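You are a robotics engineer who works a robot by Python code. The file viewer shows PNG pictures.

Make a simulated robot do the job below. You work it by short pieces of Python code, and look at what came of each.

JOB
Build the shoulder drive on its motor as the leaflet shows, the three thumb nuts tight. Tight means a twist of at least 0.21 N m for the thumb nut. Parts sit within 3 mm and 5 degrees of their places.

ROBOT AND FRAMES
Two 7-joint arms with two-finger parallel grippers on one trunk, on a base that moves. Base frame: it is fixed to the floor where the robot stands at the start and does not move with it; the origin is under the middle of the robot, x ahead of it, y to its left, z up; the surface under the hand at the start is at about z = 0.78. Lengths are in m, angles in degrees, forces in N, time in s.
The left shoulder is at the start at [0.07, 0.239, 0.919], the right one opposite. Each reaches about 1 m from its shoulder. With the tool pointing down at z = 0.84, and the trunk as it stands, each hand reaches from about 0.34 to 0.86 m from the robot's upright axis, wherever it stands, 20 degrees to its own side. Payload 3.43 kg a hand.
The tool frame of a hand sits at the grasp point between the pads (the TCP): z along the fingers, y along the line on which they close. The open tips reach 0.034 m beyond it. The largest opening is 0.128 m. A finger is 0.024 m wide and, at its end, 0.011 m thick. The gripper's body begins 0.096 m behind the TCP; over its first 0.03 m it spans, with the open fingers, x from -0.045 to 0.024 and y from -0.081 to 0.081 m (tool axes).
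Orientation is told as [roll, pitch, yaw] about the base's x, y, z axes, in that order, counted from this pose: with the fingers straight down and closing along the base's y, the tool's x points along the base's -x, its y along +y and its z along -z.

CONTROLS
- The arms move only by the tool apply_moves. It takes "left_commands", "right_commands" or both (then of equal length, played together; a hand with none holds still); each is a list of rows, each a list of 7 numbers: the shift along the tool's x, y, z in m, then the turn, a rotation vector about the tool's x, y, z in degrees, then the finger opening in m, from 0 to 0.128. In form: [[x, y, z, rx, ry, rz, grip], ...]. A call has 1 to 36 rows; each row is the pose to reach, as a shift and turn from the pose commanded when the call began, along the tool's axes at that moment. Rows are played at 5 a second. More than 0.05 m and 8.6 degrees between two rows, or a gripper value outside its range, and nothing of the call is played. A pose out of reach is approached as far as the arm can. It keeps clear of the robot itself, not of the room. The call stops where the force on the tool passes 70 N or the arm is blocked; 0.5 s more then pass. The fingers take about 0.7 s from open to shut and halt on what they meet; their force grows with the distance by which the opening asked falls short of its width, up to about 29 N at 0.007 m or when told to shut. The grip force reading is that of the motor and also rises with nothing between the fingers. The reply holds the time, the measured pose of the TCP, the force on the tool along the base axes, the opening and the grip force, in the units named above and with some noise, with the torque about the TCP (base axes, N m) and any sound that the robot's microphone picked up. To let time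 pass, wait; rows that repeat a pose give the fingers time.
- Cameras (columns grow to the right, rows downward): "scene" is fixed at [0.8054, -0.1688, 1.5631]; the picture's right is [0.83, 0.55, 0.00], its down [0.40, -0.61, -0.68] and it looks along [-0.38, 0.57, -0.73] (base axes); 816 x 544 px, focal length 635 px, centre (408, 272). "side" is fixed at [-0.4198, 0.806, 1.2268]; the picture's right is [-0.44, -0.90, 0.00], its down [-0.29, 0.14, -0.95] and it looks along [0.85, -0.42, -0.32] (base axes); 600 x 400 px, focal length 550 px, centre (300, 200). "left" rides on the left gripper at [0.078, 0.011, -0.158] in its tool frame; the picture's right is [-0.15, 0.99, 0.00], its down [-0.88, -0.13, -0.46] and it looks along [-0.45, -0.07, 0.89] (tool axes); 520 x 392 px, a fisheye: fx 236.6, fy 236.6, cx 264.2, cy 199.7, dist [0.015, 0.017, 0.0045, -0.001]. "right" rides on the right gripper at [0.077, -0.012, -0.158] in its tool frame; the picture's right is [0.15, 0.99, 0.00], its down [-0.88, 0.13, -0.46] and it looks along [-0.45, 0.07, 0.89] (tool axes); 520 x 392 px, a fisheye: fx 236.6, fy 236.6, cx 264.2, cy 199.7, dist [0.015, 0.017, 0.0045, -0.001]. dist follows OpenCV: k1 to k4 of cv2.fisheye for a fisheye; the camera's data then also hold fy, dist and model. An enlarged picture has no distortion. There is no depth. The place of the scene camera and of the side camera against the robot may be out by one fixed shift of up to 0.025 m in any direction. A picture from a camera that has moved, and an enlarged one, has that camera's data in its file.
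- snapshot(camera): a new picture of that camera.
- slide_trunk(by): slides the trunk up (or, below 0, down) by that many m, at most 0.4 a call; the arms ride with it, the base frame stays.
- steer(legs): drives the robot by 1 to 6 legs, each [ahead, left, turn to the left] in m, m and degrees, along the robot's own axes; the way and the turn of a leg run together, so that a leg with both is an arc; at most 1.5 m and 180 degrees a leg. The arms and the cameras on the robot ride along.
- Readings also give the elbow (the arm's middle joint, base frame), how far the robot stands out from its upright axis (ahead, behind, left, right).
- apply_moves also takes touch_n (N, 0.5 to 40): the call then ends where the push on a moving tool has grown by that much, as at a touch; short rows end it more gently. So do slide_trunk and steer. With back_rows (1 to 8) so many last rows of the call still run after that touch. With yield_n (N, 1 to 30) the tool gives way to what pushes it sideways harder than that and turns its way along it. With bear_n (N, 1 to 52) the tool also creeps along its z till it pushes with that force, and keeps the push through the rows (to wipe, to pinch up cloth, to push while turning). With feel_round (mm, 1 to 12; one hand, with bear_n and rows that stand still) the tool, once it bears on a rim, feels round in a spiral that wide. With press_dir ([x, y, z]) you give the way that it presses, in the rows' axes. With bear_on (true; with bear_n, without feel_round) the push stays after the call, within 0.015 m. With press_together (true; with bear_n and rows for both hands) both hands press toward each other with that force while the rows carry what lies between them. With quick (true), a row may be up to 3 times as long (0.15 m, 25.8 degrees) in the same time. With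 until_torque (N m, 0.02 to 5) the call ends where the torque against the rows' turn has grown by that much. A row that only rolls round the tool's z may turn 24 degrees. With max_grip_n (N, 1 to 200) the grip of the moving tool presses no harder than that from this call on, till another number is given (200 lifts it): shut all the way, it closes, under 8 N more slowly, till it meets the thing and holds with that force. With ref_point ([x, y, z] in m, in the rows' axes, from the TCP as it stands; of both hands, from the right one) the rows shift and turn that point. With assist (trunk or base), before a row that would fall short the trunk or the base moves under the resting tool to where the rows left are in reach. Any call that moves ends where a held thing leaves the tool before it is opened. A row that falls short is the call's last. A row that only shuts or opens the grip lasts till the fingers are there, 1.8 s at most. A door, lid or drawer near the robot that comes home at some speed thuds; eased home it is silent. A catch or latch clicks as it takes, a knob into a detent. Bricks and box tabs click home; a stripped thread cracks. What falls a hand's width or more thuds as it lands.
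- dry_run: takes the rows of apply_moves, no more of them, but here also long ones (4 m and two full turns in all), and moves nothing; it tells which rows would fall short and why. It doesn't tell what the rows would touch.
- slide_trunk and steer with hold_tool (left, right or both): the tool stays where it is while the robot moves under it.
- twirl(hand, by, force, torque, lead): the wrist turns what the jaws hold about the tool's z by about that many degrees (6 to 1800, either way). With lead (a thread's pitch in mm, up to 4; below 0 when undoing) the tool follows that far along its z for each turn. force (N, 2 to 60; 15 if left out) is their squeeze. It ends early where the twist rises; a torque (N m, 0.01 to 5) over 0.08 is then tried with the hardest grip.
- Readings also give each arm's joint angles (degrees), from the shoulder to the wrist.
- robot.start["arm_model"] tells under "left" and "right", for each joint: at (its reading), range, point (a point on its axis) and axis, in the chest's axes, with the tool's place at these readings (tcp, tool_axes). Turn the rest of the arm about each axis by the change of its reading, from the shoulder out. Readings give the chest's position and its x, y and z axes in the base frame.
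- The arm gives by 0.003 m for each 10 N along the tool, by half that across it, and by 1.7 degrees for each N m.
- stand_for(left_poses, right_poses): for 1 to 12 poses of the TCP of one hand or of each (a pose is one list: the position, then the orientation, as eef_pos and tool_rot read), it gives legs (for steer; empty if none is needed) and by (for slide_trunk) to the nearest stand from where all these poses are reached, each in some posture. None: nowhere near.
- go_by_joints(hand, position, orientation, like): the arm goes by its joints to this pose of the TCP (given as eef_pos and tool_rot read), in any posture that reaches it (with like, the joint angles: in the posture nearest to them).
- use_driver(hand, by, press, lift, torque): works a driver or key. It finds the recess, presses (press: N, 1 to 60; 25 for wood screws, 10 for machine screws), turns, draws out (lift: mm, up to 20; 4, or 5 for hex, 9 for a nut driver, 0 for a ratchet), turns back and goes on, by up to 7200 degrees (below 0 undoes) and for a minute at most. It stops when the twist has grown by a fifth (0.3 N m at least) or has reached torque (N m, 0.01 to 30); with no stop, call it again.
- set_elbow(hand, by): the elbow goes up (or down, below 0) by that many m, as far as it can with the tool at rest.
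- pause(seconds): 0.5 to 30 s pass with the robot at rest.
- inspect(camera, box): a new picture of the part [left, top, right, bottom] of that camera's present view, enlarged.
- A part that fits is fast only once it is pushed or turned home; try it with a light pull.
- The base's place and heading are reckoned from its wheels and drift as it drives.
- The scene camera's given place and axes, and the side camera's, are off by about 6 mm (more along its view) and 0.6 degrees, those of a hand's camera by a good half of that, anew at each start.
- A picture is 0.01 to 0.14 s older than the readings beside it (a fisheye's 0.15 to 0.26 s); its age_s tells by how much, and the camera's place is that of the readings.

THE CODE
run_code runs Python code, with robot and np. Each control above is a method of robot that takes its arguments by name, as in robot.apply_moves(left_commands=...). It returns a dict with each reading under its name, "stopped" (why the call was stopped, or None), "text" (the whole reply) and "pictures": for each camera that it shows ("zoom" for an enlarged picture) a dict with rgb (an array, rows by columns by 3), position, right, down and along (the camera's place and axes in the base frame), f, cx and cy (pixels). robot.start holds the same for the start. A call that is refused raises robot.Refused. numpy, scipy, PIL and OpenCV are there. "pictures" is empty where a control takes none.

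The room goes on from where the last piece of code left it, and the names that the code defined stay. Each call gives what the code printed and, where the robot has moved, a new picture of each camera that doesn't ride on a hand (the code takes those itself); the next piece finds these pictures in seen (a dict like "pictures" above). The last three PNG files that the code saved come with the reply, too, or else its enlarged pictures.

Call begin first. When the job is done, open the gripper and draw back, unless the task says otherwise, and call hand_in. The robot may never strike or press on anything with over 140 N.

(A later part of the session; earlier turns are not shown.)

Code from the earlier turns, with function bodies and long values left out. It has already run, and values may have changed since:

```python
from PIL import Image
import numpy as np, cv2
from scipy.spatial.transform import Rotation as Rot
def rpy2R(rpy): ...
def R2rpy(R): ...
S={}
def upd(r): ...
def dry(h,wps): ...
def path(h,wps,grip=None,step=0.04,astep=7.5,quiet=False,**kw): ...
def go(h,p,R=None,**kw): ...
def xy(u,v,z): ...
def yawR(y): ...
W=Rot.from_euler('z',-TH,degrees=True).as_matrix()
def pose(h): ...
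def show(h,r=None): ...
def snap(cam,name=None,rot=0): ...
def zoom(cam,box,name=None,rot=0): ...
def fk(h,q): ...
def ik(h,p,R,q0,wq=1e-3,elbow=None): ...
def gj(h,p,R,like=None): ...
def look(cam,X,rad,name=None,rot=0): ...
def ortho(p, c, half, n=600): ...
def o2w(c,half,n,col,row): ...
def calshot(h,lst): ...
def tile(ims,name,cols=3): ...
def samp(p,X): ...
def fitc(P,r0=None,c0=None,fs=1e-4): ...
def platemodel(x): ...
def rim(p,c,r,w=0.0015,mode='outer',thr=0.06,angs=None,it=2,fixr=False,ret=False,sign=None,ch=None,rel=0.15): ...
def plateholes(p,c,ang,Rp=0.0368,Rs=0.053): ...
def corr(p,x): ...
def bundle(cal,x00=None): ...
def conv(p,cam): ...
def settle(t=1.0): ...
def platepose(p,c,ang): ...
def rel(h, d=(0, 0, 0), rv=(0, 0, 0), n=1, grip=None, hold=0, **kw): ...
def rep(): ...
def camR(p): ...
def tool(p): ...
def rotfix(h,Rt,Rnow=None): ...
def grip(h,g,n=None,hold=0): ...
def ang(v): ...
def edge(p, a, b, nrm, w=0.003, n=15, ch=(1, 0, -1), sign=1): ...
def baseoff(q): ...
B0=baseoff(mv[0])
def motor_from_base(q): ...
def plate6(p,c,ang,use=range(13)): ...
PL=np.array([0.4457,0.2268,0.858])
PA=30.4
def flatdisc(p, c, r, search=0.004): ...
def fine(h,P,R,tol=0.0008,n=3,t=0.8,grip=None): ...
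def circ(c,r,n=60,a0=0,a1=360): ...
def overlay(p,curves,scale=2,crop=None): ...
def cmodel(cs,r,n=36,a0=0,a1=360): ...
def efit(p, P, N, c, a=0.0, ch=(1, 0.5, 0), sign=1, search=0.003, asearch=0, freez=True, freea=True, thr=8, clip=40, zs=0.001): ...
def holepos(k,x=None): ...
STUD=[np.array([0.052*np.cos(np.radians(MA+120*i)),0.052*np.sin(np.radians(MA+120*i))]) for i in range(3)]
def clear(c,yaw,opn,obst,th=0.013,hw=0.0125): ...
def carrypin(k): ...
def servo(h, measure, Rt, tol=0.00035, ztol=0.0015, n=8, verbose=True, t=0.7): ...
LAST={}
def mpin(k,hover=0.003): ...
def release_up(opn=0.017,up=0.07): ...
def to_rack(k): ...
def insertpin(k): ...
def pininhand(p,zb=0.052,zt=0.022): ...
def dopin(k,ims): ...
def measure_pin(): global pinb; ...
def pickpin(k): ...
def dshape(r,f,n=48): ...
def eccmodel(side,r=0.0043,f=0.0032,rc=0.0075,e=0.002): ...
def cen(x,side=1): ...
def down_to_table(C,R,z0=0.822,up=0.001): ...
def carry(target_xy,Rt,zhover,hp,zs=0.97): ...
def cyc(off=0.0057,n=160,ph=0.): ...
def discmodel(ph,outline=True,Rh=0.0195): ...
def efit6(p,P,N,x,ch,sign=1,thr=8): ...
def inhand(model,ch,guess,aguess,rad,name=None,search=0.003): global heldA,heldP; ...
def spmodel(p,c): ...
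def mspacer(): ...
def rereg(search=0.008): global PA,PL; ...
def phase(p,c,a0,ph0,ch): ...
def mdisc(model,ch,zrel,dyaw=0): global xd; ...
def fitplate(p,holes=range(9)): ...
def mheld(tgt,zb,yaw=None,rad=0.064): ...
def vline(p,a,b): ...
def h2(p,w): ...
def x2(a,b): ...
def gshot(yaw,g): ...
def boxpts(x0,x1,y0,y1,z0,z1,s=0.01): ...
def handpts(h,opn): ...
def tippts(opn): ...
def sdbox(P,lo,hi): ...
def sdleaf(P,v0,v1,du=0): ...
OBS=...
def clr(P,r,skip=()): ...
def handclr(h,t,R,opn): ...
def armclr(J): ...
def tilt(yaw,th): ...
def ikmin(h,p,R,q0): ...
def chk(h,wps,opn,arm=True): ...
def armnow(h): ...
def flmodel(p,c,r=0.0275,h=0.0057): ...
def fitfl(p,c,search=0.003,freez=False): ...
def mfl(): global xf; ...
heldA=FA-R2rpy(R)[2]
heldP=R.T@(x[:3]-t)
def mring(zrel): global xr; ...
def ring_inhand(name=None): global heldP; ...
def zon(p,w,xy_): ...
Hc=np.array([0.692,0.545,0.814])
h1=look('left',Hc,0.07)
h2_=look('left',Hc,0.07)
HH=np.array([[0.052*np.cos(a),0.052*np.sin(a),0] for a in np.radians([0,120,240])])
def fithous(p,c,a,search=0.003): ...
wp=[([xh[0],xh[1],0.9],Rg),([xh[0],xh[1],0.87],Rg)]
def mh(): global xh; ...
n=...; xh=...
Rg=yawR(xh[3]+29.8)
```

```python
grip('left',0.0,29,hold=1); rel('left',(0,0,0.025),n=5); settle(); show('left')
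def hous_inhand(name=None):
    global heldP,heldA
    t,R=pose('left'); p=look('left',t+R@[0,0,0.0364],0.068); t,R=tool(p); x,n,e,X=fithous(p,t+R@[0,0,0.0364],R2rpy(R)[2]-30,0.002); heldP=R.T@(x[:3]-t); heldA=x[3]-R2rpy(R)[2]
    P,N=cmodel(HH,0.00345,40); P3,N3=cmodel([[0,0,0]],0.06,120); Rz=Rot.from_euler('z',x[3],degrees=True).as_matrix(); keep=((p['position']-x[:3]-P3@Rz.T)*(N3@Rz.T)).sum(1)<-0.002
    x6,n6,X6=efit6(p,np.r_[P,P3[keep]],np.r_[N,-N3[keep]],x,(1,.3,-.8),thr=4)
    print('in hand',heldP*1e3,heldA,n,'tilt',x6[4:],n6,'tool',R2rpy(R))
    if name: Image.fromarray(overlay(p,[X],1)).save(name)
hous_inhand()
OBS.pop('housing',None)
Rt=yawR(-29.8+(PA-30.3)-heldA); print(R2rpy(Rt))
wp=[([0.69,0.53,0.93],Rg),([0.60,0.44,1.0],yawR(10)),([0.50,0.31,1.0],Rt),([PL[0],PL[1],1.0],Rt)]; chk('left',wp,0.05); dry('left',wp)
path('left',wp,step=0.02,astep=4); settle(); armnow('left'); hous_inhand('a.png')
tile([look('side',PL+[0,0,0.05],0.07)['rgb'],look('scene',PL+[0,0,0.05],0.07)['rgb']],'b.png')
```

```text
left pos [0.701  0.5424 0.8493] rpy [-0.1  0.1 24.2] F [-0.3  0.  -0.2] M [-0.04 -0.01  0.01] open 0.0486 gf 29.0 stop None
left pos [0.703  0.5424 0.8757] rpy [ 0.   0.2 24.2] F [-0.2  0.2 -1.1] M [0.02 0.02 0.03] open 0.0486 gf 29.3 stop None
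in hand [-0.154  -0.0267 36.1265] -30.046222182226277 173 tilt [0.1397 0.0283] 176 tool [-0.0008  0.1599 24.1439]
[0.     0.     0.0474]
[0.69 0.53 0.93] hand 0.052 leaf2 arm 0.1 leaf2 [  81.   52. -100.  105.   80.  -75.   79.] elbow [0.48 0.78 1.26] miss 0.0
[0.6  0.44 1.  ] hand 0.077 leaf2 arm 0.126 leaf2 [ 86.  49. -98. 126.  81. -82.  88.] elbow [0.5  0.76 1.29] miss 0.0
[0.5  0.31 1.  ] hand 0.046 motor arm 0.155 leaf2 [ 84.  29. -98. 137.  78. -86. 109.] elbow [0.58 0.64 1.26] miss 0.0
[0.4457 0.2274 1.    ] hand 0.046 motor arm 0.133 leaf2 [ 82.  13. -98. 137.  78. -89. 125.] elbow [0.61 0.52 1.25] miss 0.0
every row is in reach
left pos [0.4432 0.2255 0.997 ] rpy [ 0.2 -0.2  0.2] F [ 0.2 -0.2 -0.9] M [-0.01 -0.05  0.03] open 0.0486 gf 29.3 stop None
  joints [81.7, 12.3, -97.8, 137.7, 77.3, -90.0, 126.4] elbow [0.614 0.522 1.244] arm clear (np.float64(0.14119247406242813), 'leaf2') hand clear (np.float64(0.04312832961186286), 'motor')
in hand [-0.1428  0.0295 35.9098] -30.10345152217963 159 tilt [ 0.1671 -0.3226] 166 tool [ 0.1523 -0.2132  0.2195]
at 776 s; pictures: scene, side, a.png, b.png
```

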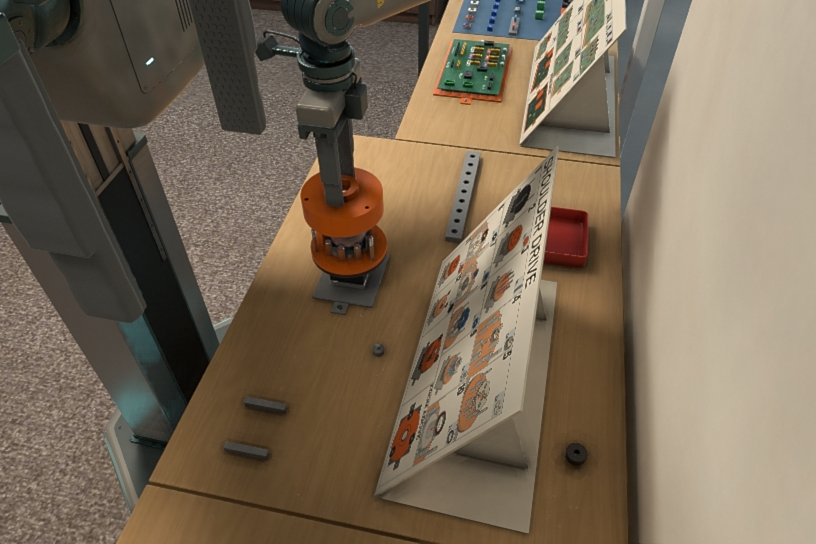

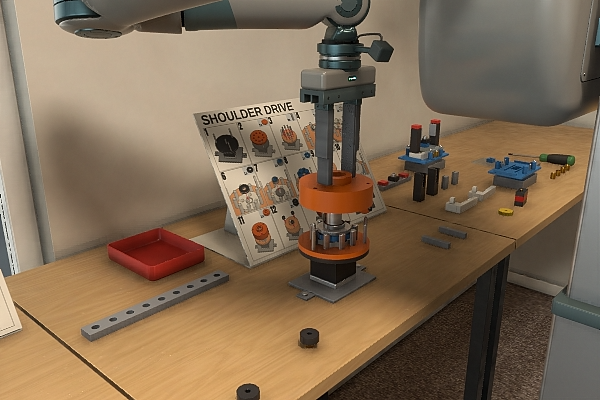

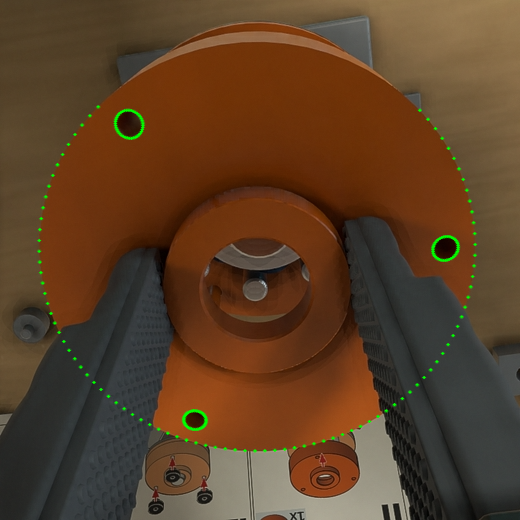

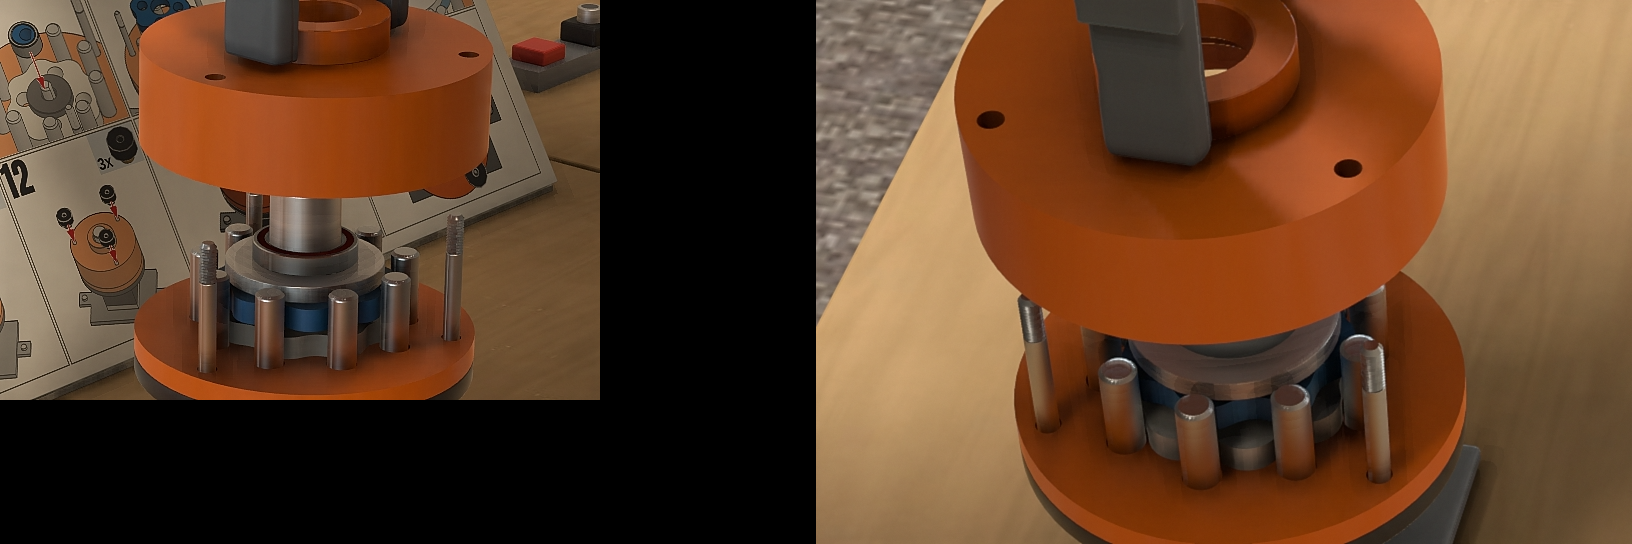

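```python
settle(0.5)
show('left')
import inspect as _i
p=snap('left','l.png')
print(heldP,heldA,PL,PA,STUD)
```

```text
left pos [0.4427 0.2272 0.9976] rpy [ 0.2 -0.2  0.2] F [-0.  -0.1 -2.5] M [-0.01  0.03  0.01] open 0.0486 gf 28.6 stop None
[-0.0001  0.      0.0359] -30.10345152217963 [0.4457 0.2274 0.858 ] 30.101168324041307 [array([-0.0003,  0.052 ]), array([-0.0449, -0.0262]), array([ 0.0452, -0.0258])]
at 776 s; pictures: scene, side, l.png
```

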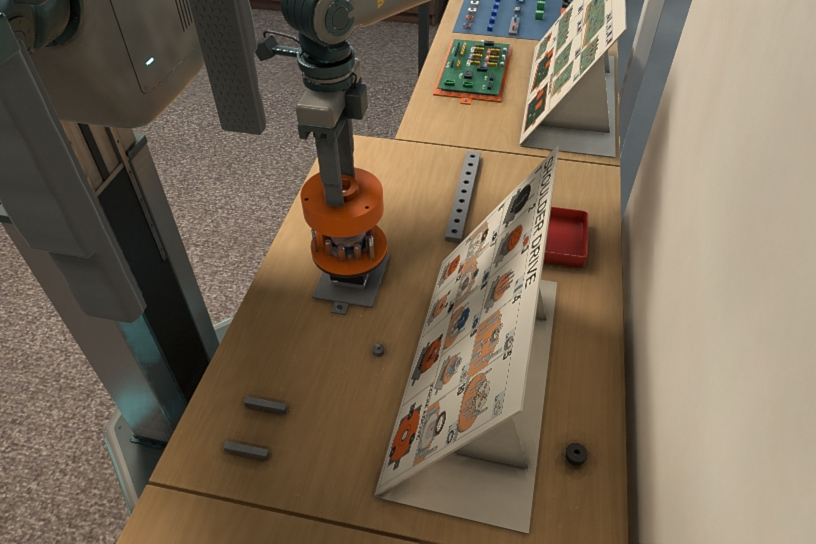

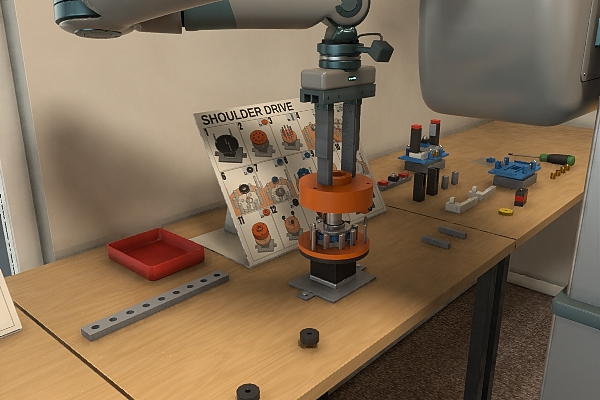

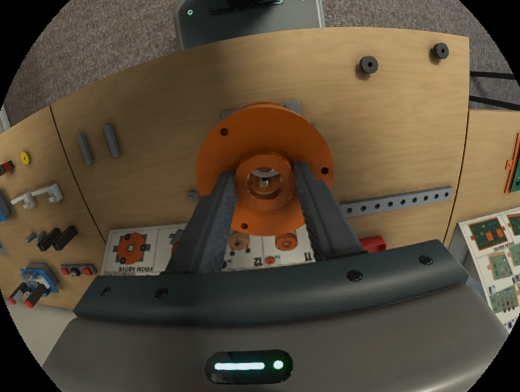

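```python
print(B0)
for i in range(2):
    t,R=pose('left'); p=look('left',t+R@[0,0,0.03],0.075,'z.png'); t,R=tool(p)
    print(motor_from_base(p), t+R@heldP, R2rpy(R))
hous_inhand()
a=look('side',[0.4457,0.2274,0.91],0.09,'s.png'); b=look('scene',[0.4457,0.2274,0.91],0.09,'c.png')
```

```text
[ 0.0016  0.0008 -0.0004 -0.0004]
(array([0.4465, 0.2271]), np.float64(0.0), array([-0.0017, -0.0017, -0.0001,  0.0002])) [0.4442 0.2269 0.9615] [ 0.152  -0.2157  0.2196]
(array([0.4465, 0.2272]), np.float64(-0.07161972439135308), array([-0.0017, -0.0016, -0.0001,  0.0002])) [0.4442 0.2269 0.9615] [ 0.152  -0.2157  0.2196]
in hand [-0.1463  0.0302 35.902 ] -30.10340524360809 155 tilt [ 0.1577 -0.298 ] 169 tool [ 0.152  -0.2157  0.2196]
at 776 s; pictures: z.png, s.png, c.png
```

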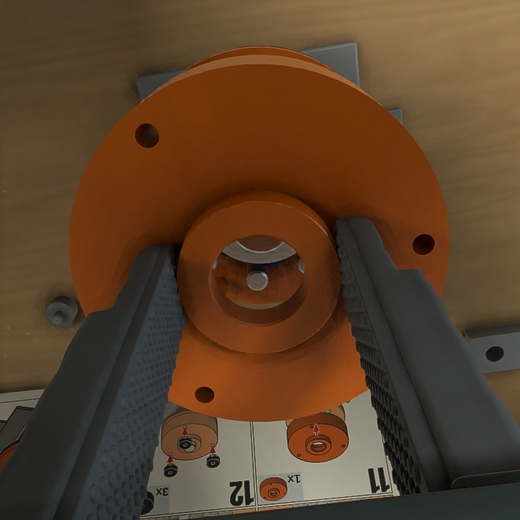

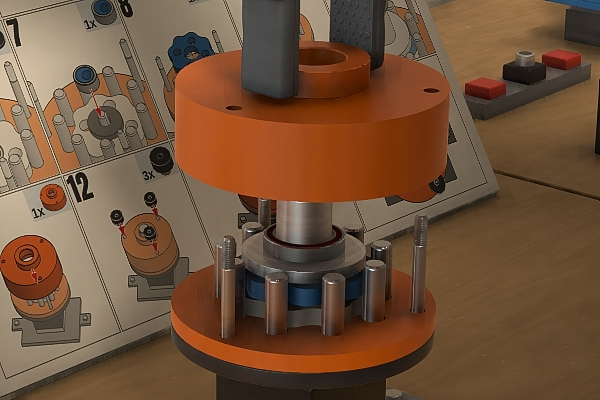

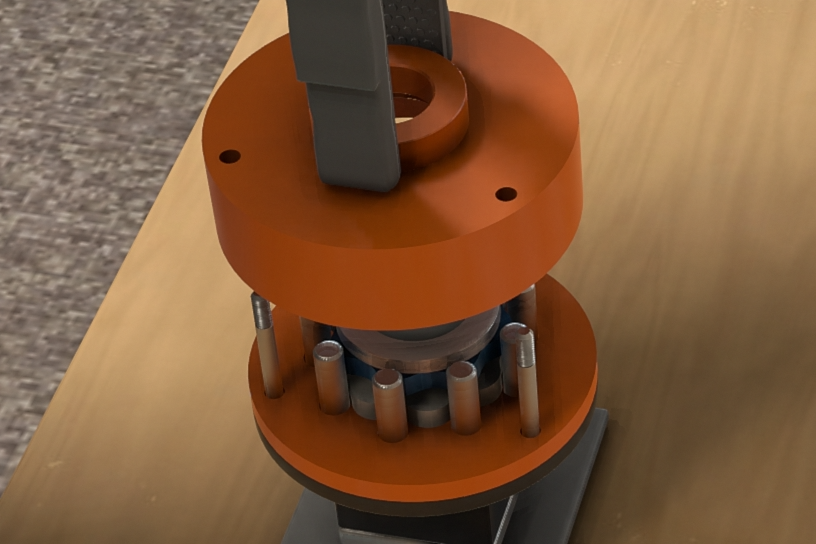

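```python
def mh(ztop,off=(0,0.0004)):
    def f():
        t,R=pose('left'); p=look('left',t+R@[0,0,0.03],0.075); t,R=tool(p)
        xy,da,b=motor_from_base(p); B=t+R@heldP; LAST.update(p=p,xy=xy,B=B)
        Bb=t+R@(heldP+[0,0,0.033])
        print('   motor',xy.round(4),round(da,2),(b*1e3).round(2),'top',B.round(4))
        return np.r_[xy+off-Bb[:2],ztop-B[2]],R,(-29.9-(R2rpy(R)[2]+heldA))
    return f
print(servo('left',mh(0.9495),Rt,n=5))
show('left')
print(servo('left',mh(0.9395),Rt,tol=0.00025,ztol=0.001,n=8))
show('left')
Image.fromarray(LAST['p']['rgb']).save('z.png')
a=look('side',[0.4457,0.2274,0.90],0.075,'s.png'); b=look('scene',[0.4457,0.2274,0.90],0.075,'c.png')
```

```text
motor [0.4465 0.2271] 0.0 [-1.68 -1.68 -0.12  0.2 ] top [0.4442 0.2269 0.9615]
  err [  2.2    0.6  -11.97] -0.02 [ 0.2 -0.2  0.2]
   motor [0.4467 0.2291] -0.1 [-1.96 -1.8   1.72 -1.92] top [0.4464 0.2294 0.9502]
  err [ 0.16  0.01 -0.68] 0.06 [ 0.3 -0.2  0.1]
(True, array([ 0.0002,  0.    , -0.0007]))
left pos [0.4459 0.2277 0.9873] rpy [ 0.2 -0.2  0.2] F [-0.   0.4 -1.9] M [ 0.01 -0.01  0.  ] open 0.0486 gf 28.8 stop None
   motor [0.4467 0.2291] -0.05 [-1.96 -1.88  1.72 -1.92] top [0.4464 0.2294 0.9502]
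  err [  0.2    0.01 -10.68] 0.06 [ 0.3 -0.2  0.1]
   motor [0.4453 0.2279] -0.05 [-0.56 -0.48  0.44 -0.68] top [0.446  0.2282 0.9404]
  err [-0.79 -0.09 -0.95] 0.03 [ 0.2 -0.2  0.2]
   motor [0.4454 0.2279] -0.05 [-0.68 -0.6   0.52 -0.72] top [0.4459 0.228  0.9403]
  err [-0.58  0.24 -0.75] 0.03 [ 0.2 -0.2  0.2]
   motor [0.4449 0.2285] -0.12 [-0.2   0.    1.2  -1.24] top [0.4441 0.229  0.9395]
  err [ 0.71 -0.21  0.02] 0.08 [ 0.2 -0.2  0.1]
   motor [0.4456 0.228 ] -0.02 [-0.84 -0.8   0.6  -0.84] top [0.4457 0.2285 0.9403]
  err [-0.2  -0.21 -0.76] 0.02 [ 0.2 -0.1  0.2]
   motor [0.4466 0.2281] -0.12 [-1.92 -1.72  0.8  -0.72] top [0.4464 0.2284 0.9398]
  err [ 0.11 -0.04 -0.34] 0.1 [ 0.2 -0.2  0.1]
(True, array([ 0.0001, -0.    , -0.0003]))
left pos [0.4457 0.2273 0.9761] rpy [ 0.2 -0.2  0.2] F [-0.1 -0.2 -0.8] M [-0.01 -0.03  0.01] open 0.0486 gf 28.9 stop None
at 784 s; pictures: scene, side, z.png, s.png, c.png
```

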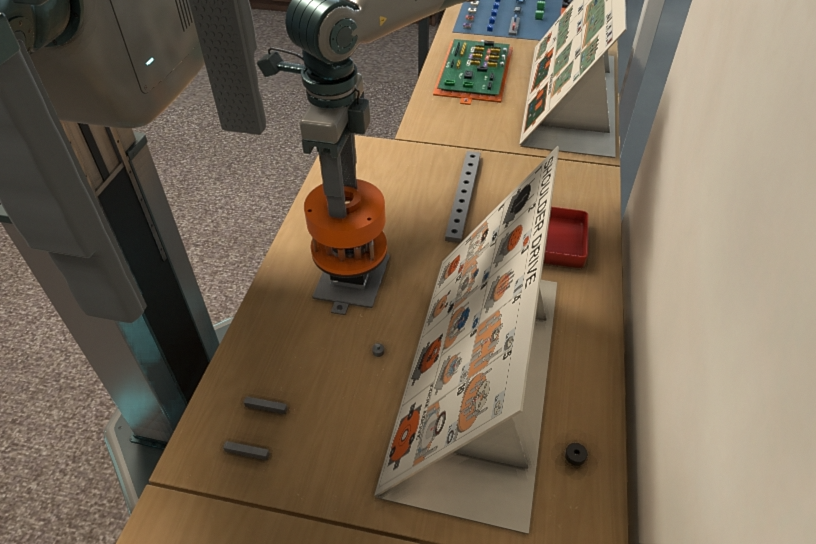

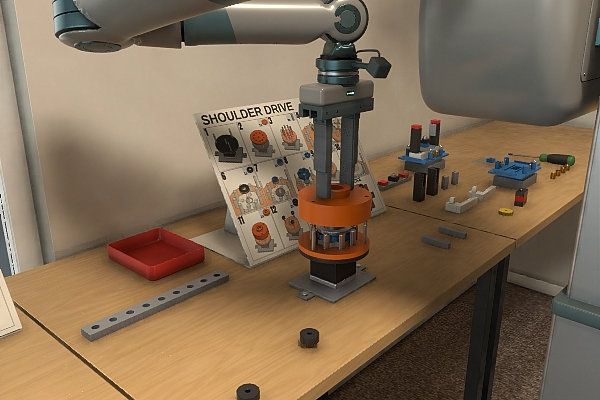

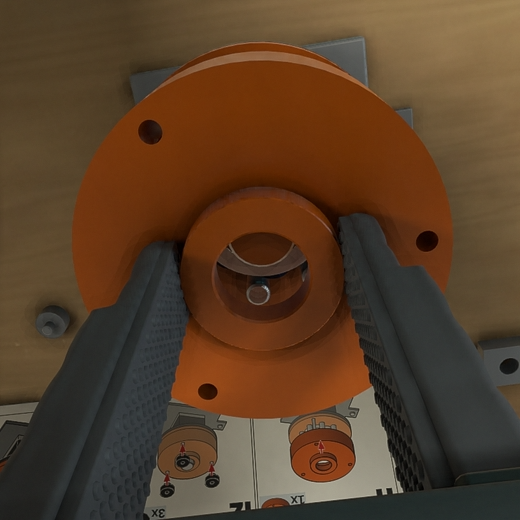

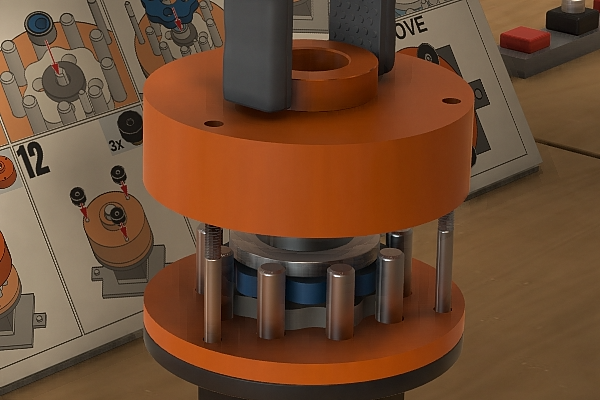

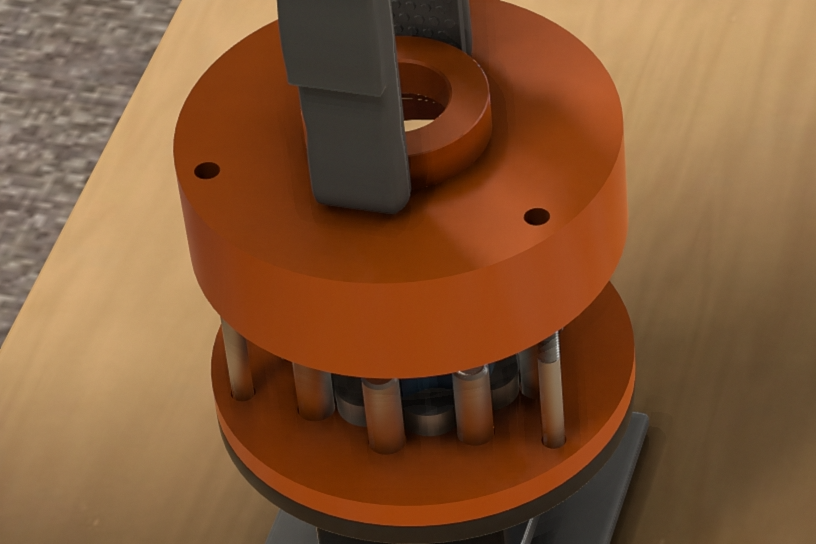

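```python
r=rel('left',[0,0,-0.010],n=8,touch_n=4,hold=2); show('left'); print(r['text'][:600])
settle(0.5); show('left'); d,R,dy=mh(0.891)(); print(d*1e3,dy,R2rpy(R))
a=look('side',[0.4457,0.2274,0.89],0.075,'s.png'); b=look('scene',[0.4457,0.2274,0.89],0.075,'c.png')
```

```text
left pos [0.4458 0.2281 0.9666] rpy [ 0.2 -0.2  0.2] F [ 0.2  0.3 -2.5] M [ 0.01 -0.    0.  ] open 0.0486 gf 28.9 stop None
clock: 786.2
left_eef_pos: [0.3331, 0.3739, 0.9666]
left_tool_rot: [0.2, -0.2, 21.4]
left_wrist_force: [0.1, 0.4, -2.5]
left_mean force: [0.06, -0.18, -1.49]
left_moment: [0.01, 0.0, 0.0]
left_opening: 0.0486
left_grip_force: 28.9
left_joint angles: [78.6, 12.8, -101.0, 136.1, 72.3, -89.2, 124.9]
left_elbow: [0.3758, 0.7075, 1.2214]
right_eef_pos: [0.5913, -0.0309, 1.3809]
right_tool_rot: [0.0, -0.1, 21.2]
right_wrist_force: [-0.1, -0.1, 0.3]
right_mean force: [0.62, 0.42, -0.17]
right_moment: [0.02, 0.03, 0.03]
right_opening: 0.1279
right_grip_force: 0.1
right_joint angles: [154.9, 68.5, -119
left pos [0.4456 0.2281 0.9666] rpy [ 0.2 -0.2  0.2] F [-0.5 -1.1 -1.6] M [-0.05  0.01  0.01] open 0.0486 gf 29.1 stop None
   motor [0.447  0.2274] -0.07 [-2.24 -2.12  0.   -0.16] top [0.4465 0.2274 0.9295]
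[  0.3766   0.3308 -38.5205] 0.06336302868276178 [ 0.1466 -0.1753  0.14  ]
at 787 s; pictures: scene, side, s.png, c.png
```

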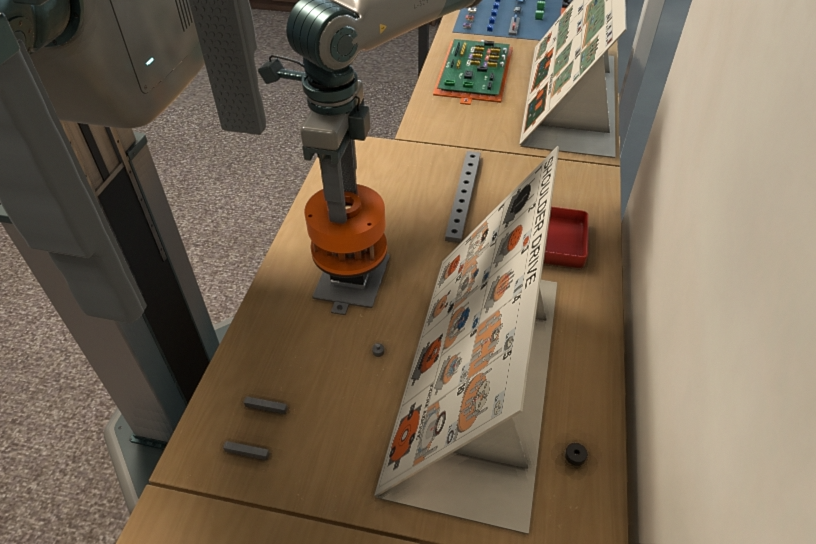

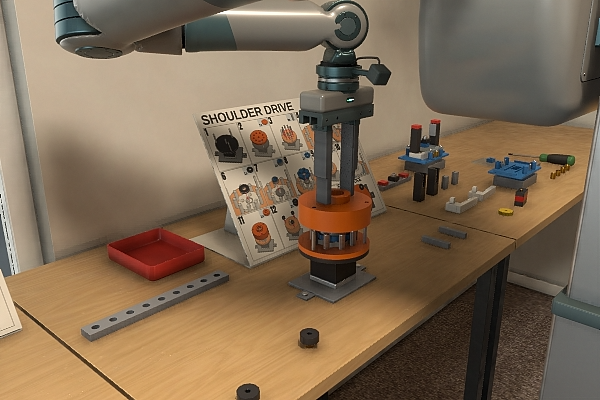

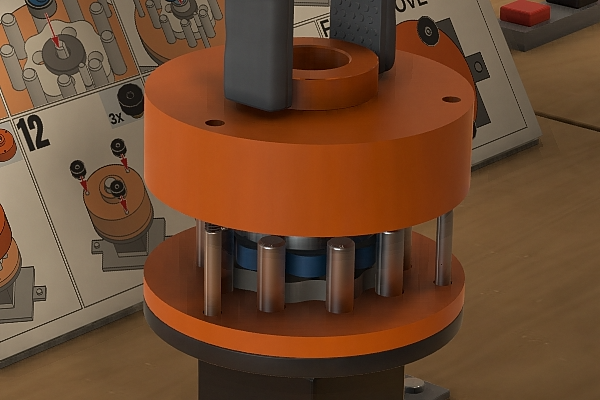

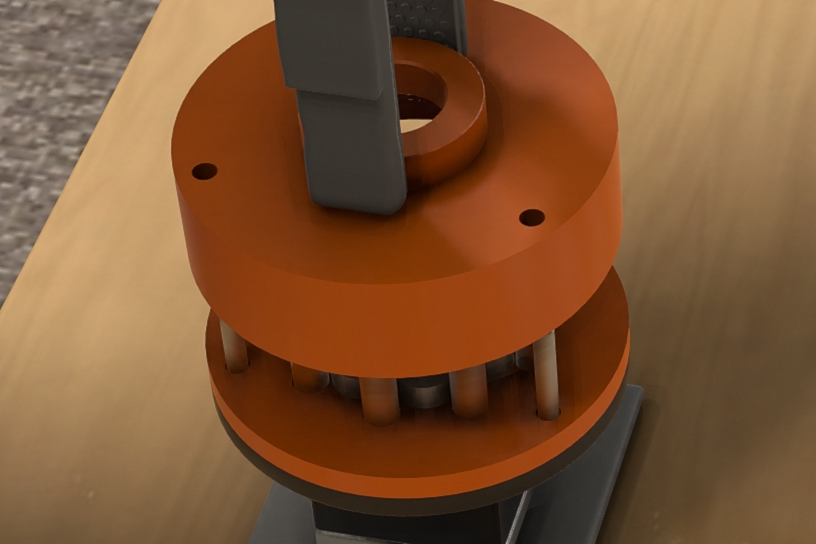

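```python
r=rel('left',[0.0002,0.0002,-0.016],n=10,touch_n=6,yield_n=2,hold=2); show('left')
settle(0.5); show('left'); d,R,dy=mh(0.891)(); print(d*1e3,dy,R2rpy(R))
if not r['stopped']:
    r=rel('left',[0,0,-0.012],n=8,touch_n=6,yield_n=2,hold=2); show('left')
    settle(0.5); show('left'); d,R,dy=mh(0.891)(); print(d*1e3,dy,R2rpy(R))
a=look('side',[0.4457,0.2274,0.88],0.075,'s.png'); b=look('scene',[0.4457,0.2274,0.88],0.075,'c.png')
```

```text
left pos [0.4449 0.2281 0.9597] rpy [ 0.3 -0.2  0.3] F [ 0.3  0.7 -0.5] M [ 0.04 -0.01  0.08] open 0.0486 gf 28.7 stop stopped in row 7 (left hand): the force on the tool changed by as much as was asked; the commanded pose now lies on the row's line, as far along as the tool got
left pos [0.4449 0.2281 0.9596] rpy [ 0.2 -0.2  0.3] F [-0.6  0.1  0.7] M [-0.02  0.03  0.06] open 0.0486 gf 28.9 stop None
   motor [0.4443 0.2272] -0.02 [ 0.52  0.56 -0.28 -0.04] top [0.4442 0.2269 0.9227]
[  0.0032   0.5674 -31.7253] -0.07752219858456044 [ 0.2134 -0.0428  0.2809]
at 789 s; pictures: scene, side, s.png, c.png
```

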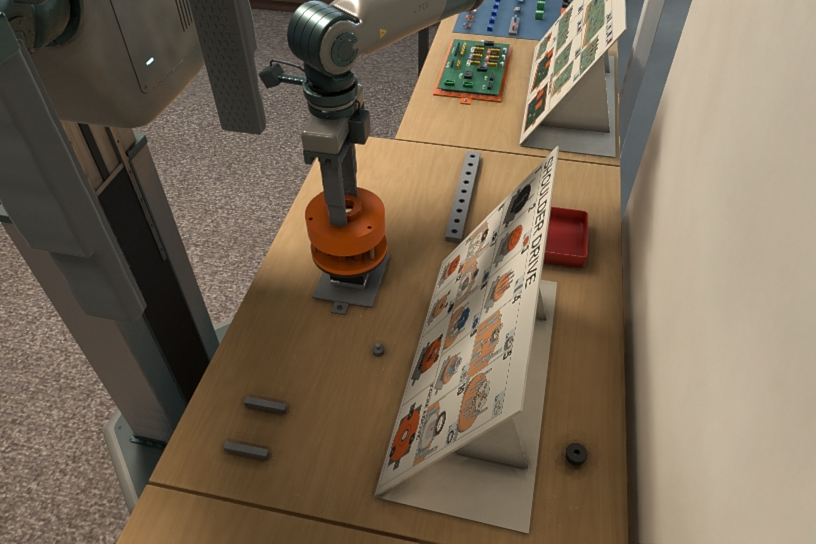

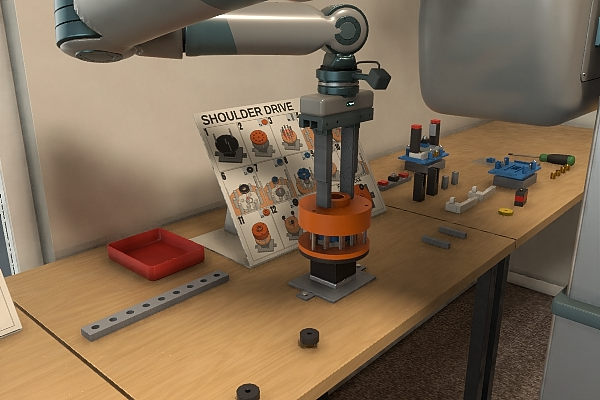

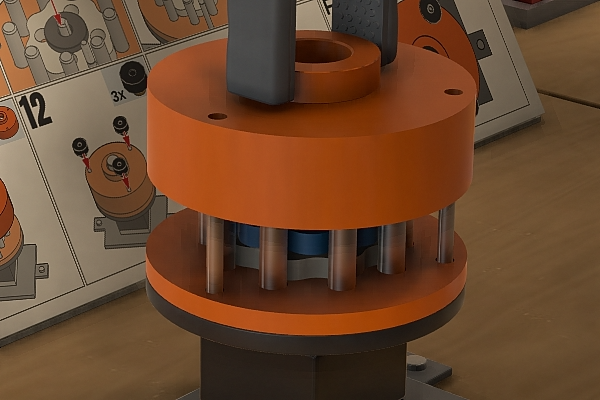

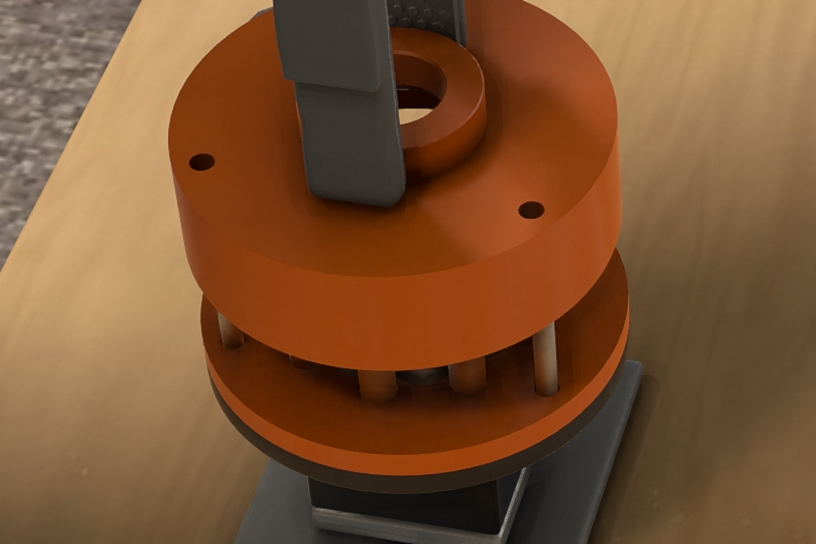

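```python
rel('left',[0,0.0004,0.0012],rv=[0,0,-0.1],n=1); settle(0.7); show('left')
print(servo('left',mh(0.9240),Rt,tol=0.0002,ztol=0.001,n=5)); show('left')
r=rel('left',[0,0,-0.008],n=8,touch_n=8,hold=1); show('left')
settle(0.5); show('left'); d,R,dy=mh(0.891)(); print(d*1e3,dy,R2rpy(R))
a=look('side',[0.4457,0.2274,0.88],0.075,'s.png')
```

```text
left pos [0.4444 0.2261 0.9614] rpy [ 0.  -0.4  0.2] F [ 2.3 -2.  -1.7] M [-0.09 -0.07  0.01] open 0.0486 gf 28.5 stop None
   motor [0.4463 0.2283] -0.07 [-1.52 -1.4   1.   -0.92] top [0.4457 0.2284 0.925 ]
  err [ 0.39  0.32 -1.  ] -0.01 [-0.  -0.4  0.2]
   motor [0.4459 0.2277] -0.1 [-1.16 -1.    0.56 -0.2 ] top [0.4461 0.2281 0.9253]
  err [-0.09  0.07 -1.34] -0.02 [-0.1  0.2  0.2]
   motor [0.446  0.2276] -0.05 [-1.28 -1.2   0.32 -0.2 ] top [0.4462 0.2283 0.9238]
  err [-0.08 -0.07  0.19] -0.12 [-0.4  0.2  0.3]
(True, array([-0.0001, -0.0001,  0.0002]))
left pos [0.4458 0.2287 0.9591] rpy [-0.4  0.2  0.3] F [ 1.3 -1.6  0.3] M [-0.16 -0.05  0.06] open 0.0486 gf 29.3 stop None
left pos [0.448  0.2275 0.9578] rpy [-0.4 -0.1  0.5] F [ 2.4 -1.8 -0.2] M [-0.15 -0.08  0.2 ] open 0.0482 gf 28.3 stop stopped in row 7 (left hand): the force on the tool changed by as much as was asked; the commanded pose now lies on the row's line, as far along as the tool got
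left pos [0.4478 0.2275 0.9579] rpy [-0.3 -0.2  0.5] F [ 5.  -1.6 -0.5] M [-0.15 -0.14  0.23] open 0.0482 gf 28.9 stop None
   motor [0.4474 0.2276] -0.17 [-2.72 -2.44  0.36 -0.16] top [0.4489 0.2275 0.9222]
[ -1.6485   0.6192 -31.2457] -0.2337201549729535 [-0.2534 -0.2061  0.4371]
at 796 s; pictures: scene, side, s.png
```

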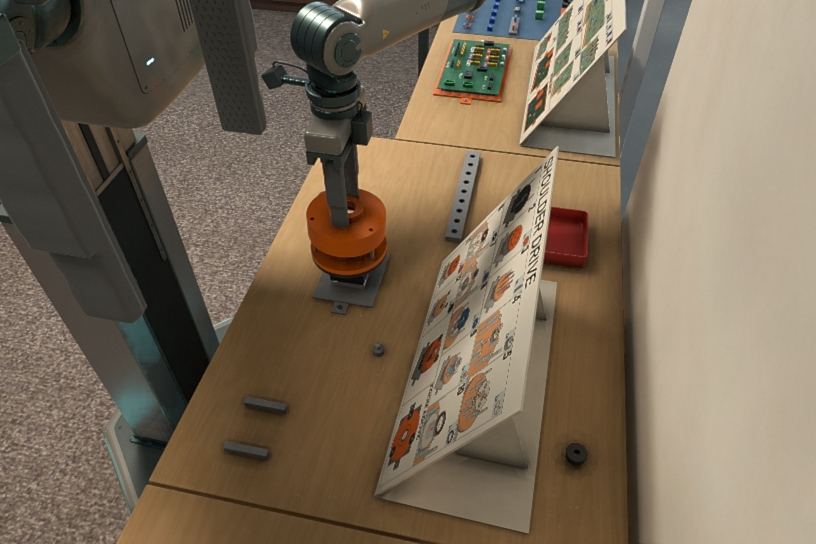

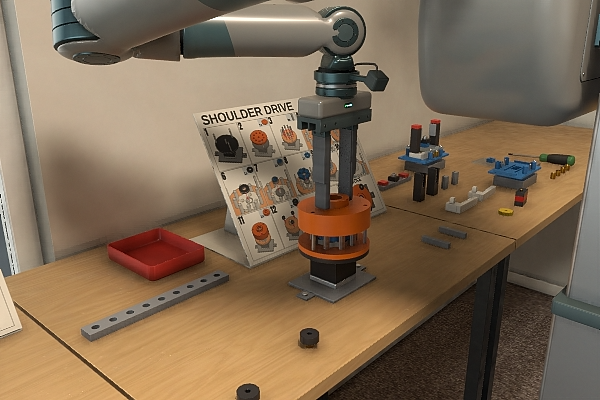

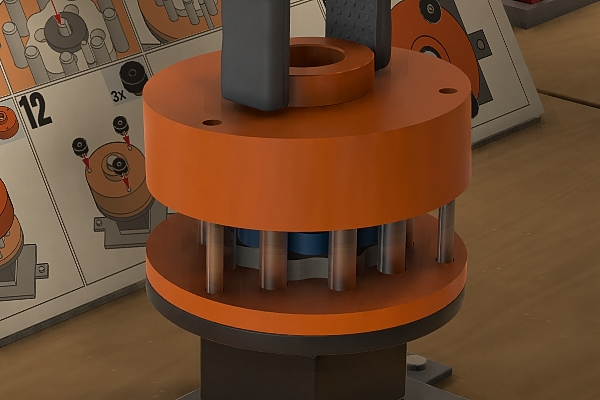

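```python
def hous6(name=None):
    t,R=pose('left'); p=look('left',t+R@[0,0,0.03],0.075); t,R=tool(p)
    xy,da,b=motor_from_base(p)
    x,n,e,X=fithous(p,t+R@heldP,R2rpy(R)[2]+heldA,0.002)
    P,N=cmodel(HH,0.00345,40); P3,N3=cmodel([[0,0,0]],0.06,120); Rz=Rot.from_euler('z',x[3],degrees=True).as_matrix(); keep=((p['position']-x[:3]-P3@Rz.T)*(N3@Rz.T)).sum(1)<-0.002
    x6,n6,X6=efit6(p,np.r_[P,P3[keep]],np.r_[N,-N3[keep]],x,(1,.3,-.8),thr=4)
    Rh=Rot.from_rotvec([x6[4],x6[5],0],degrees=True).as_matrix(); bot=x6[:3]+Rh@[0,0,-0.033]
    print('top-motor',((x6[:2]-xy)*1e3).round(2),'bot-motor',((bot[:2]-xy)*1e3).round(2),'z',x6[2].round(4),'ang',x6[3].round(2),'dang',round(da,2),'tilt',x6[4:].round(2),n6,'tool',R2rpy(R).round(2),'inhand',(R.T@(x6[:3]-t)*1e3).round(2))
    LAST.update(p=p,x6=x6,xy=xy,bot=bot,R=R,t=t)
    if name: Image.fromarray(overlay(p,[X6],1)).save(name)
    return x6,xy,bot
def mf(t=1.0):
    r=upd(robot.pause(seconds=t)); 
    f=W@np.array(r['left_mean force']); m=W@np.array(r['left_moment']); print('  meanF',f.round(2),'M',m.round(3)); return f,m
hous6(); mf()
rel('left',[-0.001,0,0.003],n=3); settle(0.5); hous6('z.png'); mf()
```

```text
top-motor [ 1.22 -0.19] bot-motor [-0.21 -0.03] z 0.9222 ang -30.06 dang -0.17 tilt [0.27 2.47] 153 tool [-0.25 -0.21  0.44] inhand [ 0.17 -0.05 35.99]
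  meanF [ 5.2  -1.53 -0.14] M [-0.145 -0.18   0.23 ]
top-motor [-0.07  0.01] bot-motor [-0.23 -0.17] z 0.9235 ang -30.11 dang -0.12 tilt [-0.32  0.26] 149 tool [-0.06 -0.09  0.61] inhand [-0.22 -0.04 35.99]
  meanF [ 2.94 -1.39 -2.92] M [-0.007 -0.212  0.28 ]
at 799 s; pictures: scene, side, z.png
```

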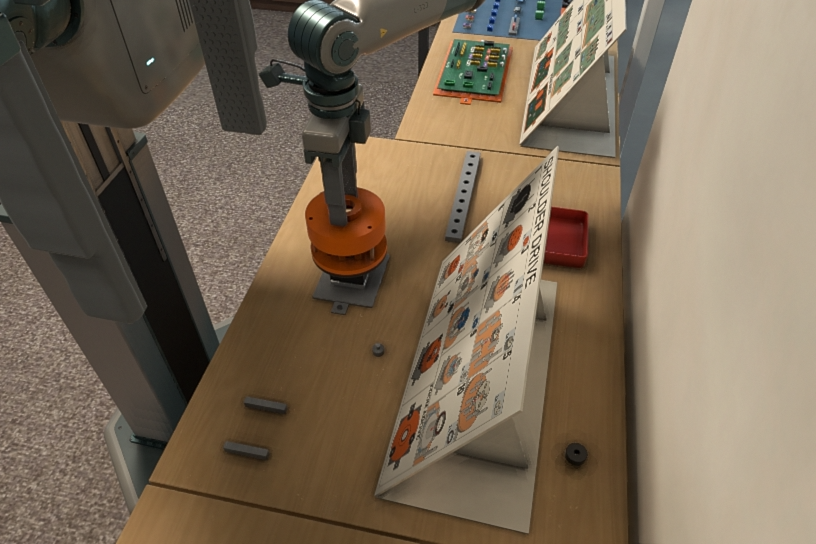

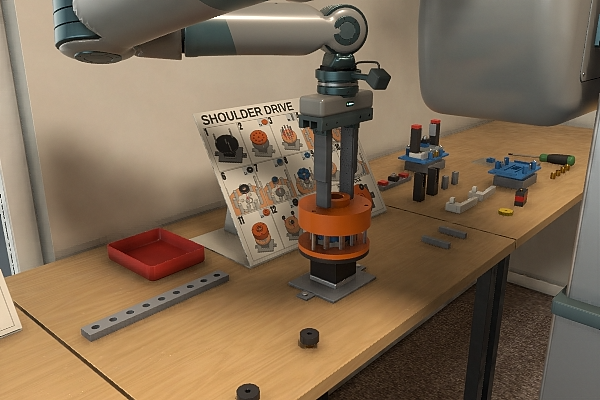

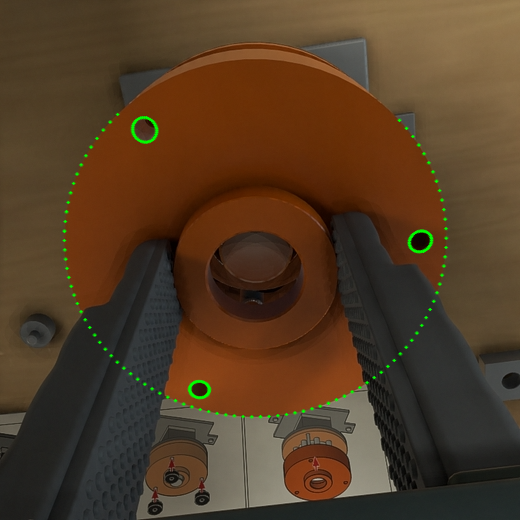

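```python
print(S['left_joint angles'],[j['range'] for j in robot.start['arm_model']['left']['joints']] if 'joints' in robot.start['arm_model']['left'] else robot.start['arm_model']['left'])
hA,hP=heldA,heldP.copy()
hous_inhand(); 
r=rel('left',[0,0,0],n=6,yield_n=1); show('left'); mf(); hous6('z.png'); hous_inhand()
print(S['left_joint angles'])
a=look('side',[0.4457,0.2274,1.05],0.2,'s.png')
```

```text
[77.8, 13.0, -101.4, 136.0, 71.2, -89.1, 125.1] {'at': [165.18, 49.94, -146.38, 66.47, 122.93, -115.28, 1.31], 'range': [[-66.0, 170.0], [-23.0, 147.0], [-147.0, 147.0], [2.0, 144.0], [-164.0, 164.0], [-115.0, 115.0], [-172.0, 172.0]], 'point': [[0.0672, 0.1615, 0.0009], [0.0672, 0.2377, 0.001], [0.0881, 0.3359, 0.0812], [0.1666, 0.5534, 0.2749], [0.2567, 0.5786, 0.3375], [0.4632, 0.5736, 0.4362], [0.4634, 0.5737, 0.3812]], 'axis': [[0.0, -1.0, -0.0019], [-0.9675, -0.0005, 0.2528], [-0.1627, -0.7642, -0.6241], [0.3746, 0.5374, -0.7556], [-0.9018, 0.0219, -0.4315], [-0.0229, -0.9997, -0.003], [-0.005, -0.0028, 1.0]], 'slides': [False, False, False, False, False, False, False], 'tcp': [0.4644, 0.5742, 0.2002], 'tool_axes': [[-1.0, -0.0001, -0.005], [-0.0001, 1.0, 0.0028], [0.005, 0.0028, -1.0]]}
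in hand [-0.2375 -0.1231 36.0461] -30.61877146431613 155 tilt [-0.341   0.3682] 160 tool [-0.0568 -0.0515  0.6126]
left pos [0.4459 0.2282 0.9599] rpy [ 0.  -0.2  0.7] F [ 2.6 -1.  -2.9] M [-0.03 -0.17  0.27] open 0.0482 gf 28.6 stop None
  meanF [ 3.11 -1.35 -2.78] M [-0.013 -0.199  0.31 ]
top-motor [-0.12 -0.04] bot-motor [-0.21 -0.13] z 0.9235 ang -30.04 dang -0.12 tilt [-0.17  0.16] 151 tool [-0.06 -0.02  0.63] inhand [-0.23 -0.07 36.01]
in hand [-0.2499 -0.1187 36.0267] -30.61473933199852 157 tilt [-0.3108  0.2579] 162 tool [-0.0644 -0.0173  0.6292]
[77.8, 13.1, -101.4, 136.0, 71.2, -89.0, 125.1]
at 801 s; pictures: scene, side, z.png, s.png
```

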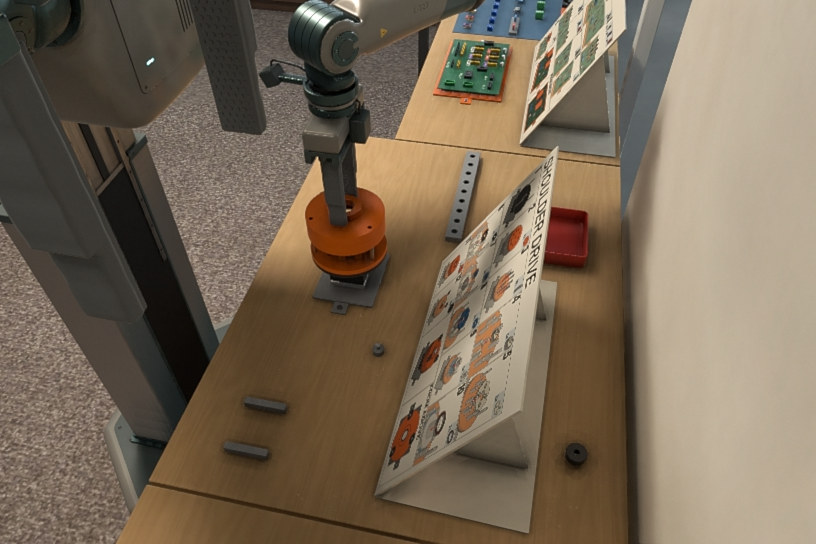

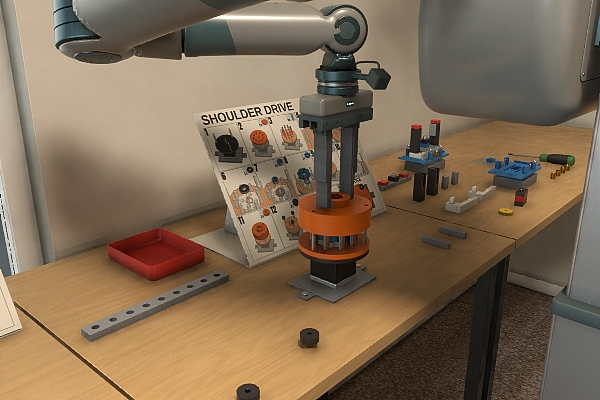

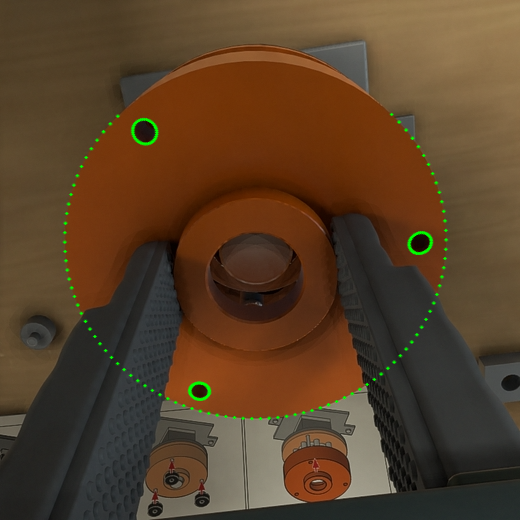

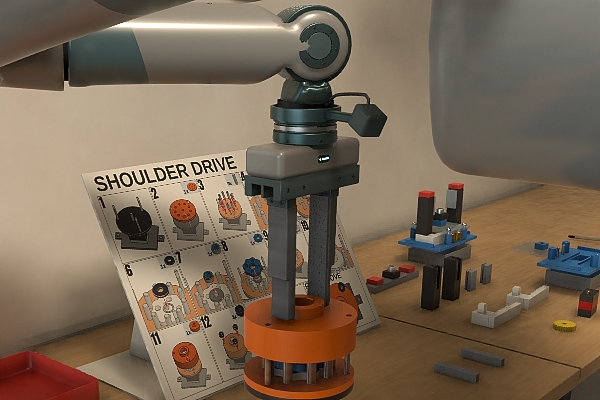

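```python
rel('left',[0.0005,-0.0002,0],rv=[0,0,0.9],n=2); settle(0.6); mf(); hous6()
```

```text
meanF [ 0.29  0.28 -1.56] M [0.057 0.01  0.01 ]
top-motor [-0.44  0.08] bot-motor [-0.51  0.01] z 0.9255 ang -29.93 dang -0.05 tilt [-0.12  0.13] 157 tool [ 0.03 -0.1   0.74] inhand [-0.23 -0.03 35.99]
at 803 s; pictures: scene, side, 1531_zoom.png
```

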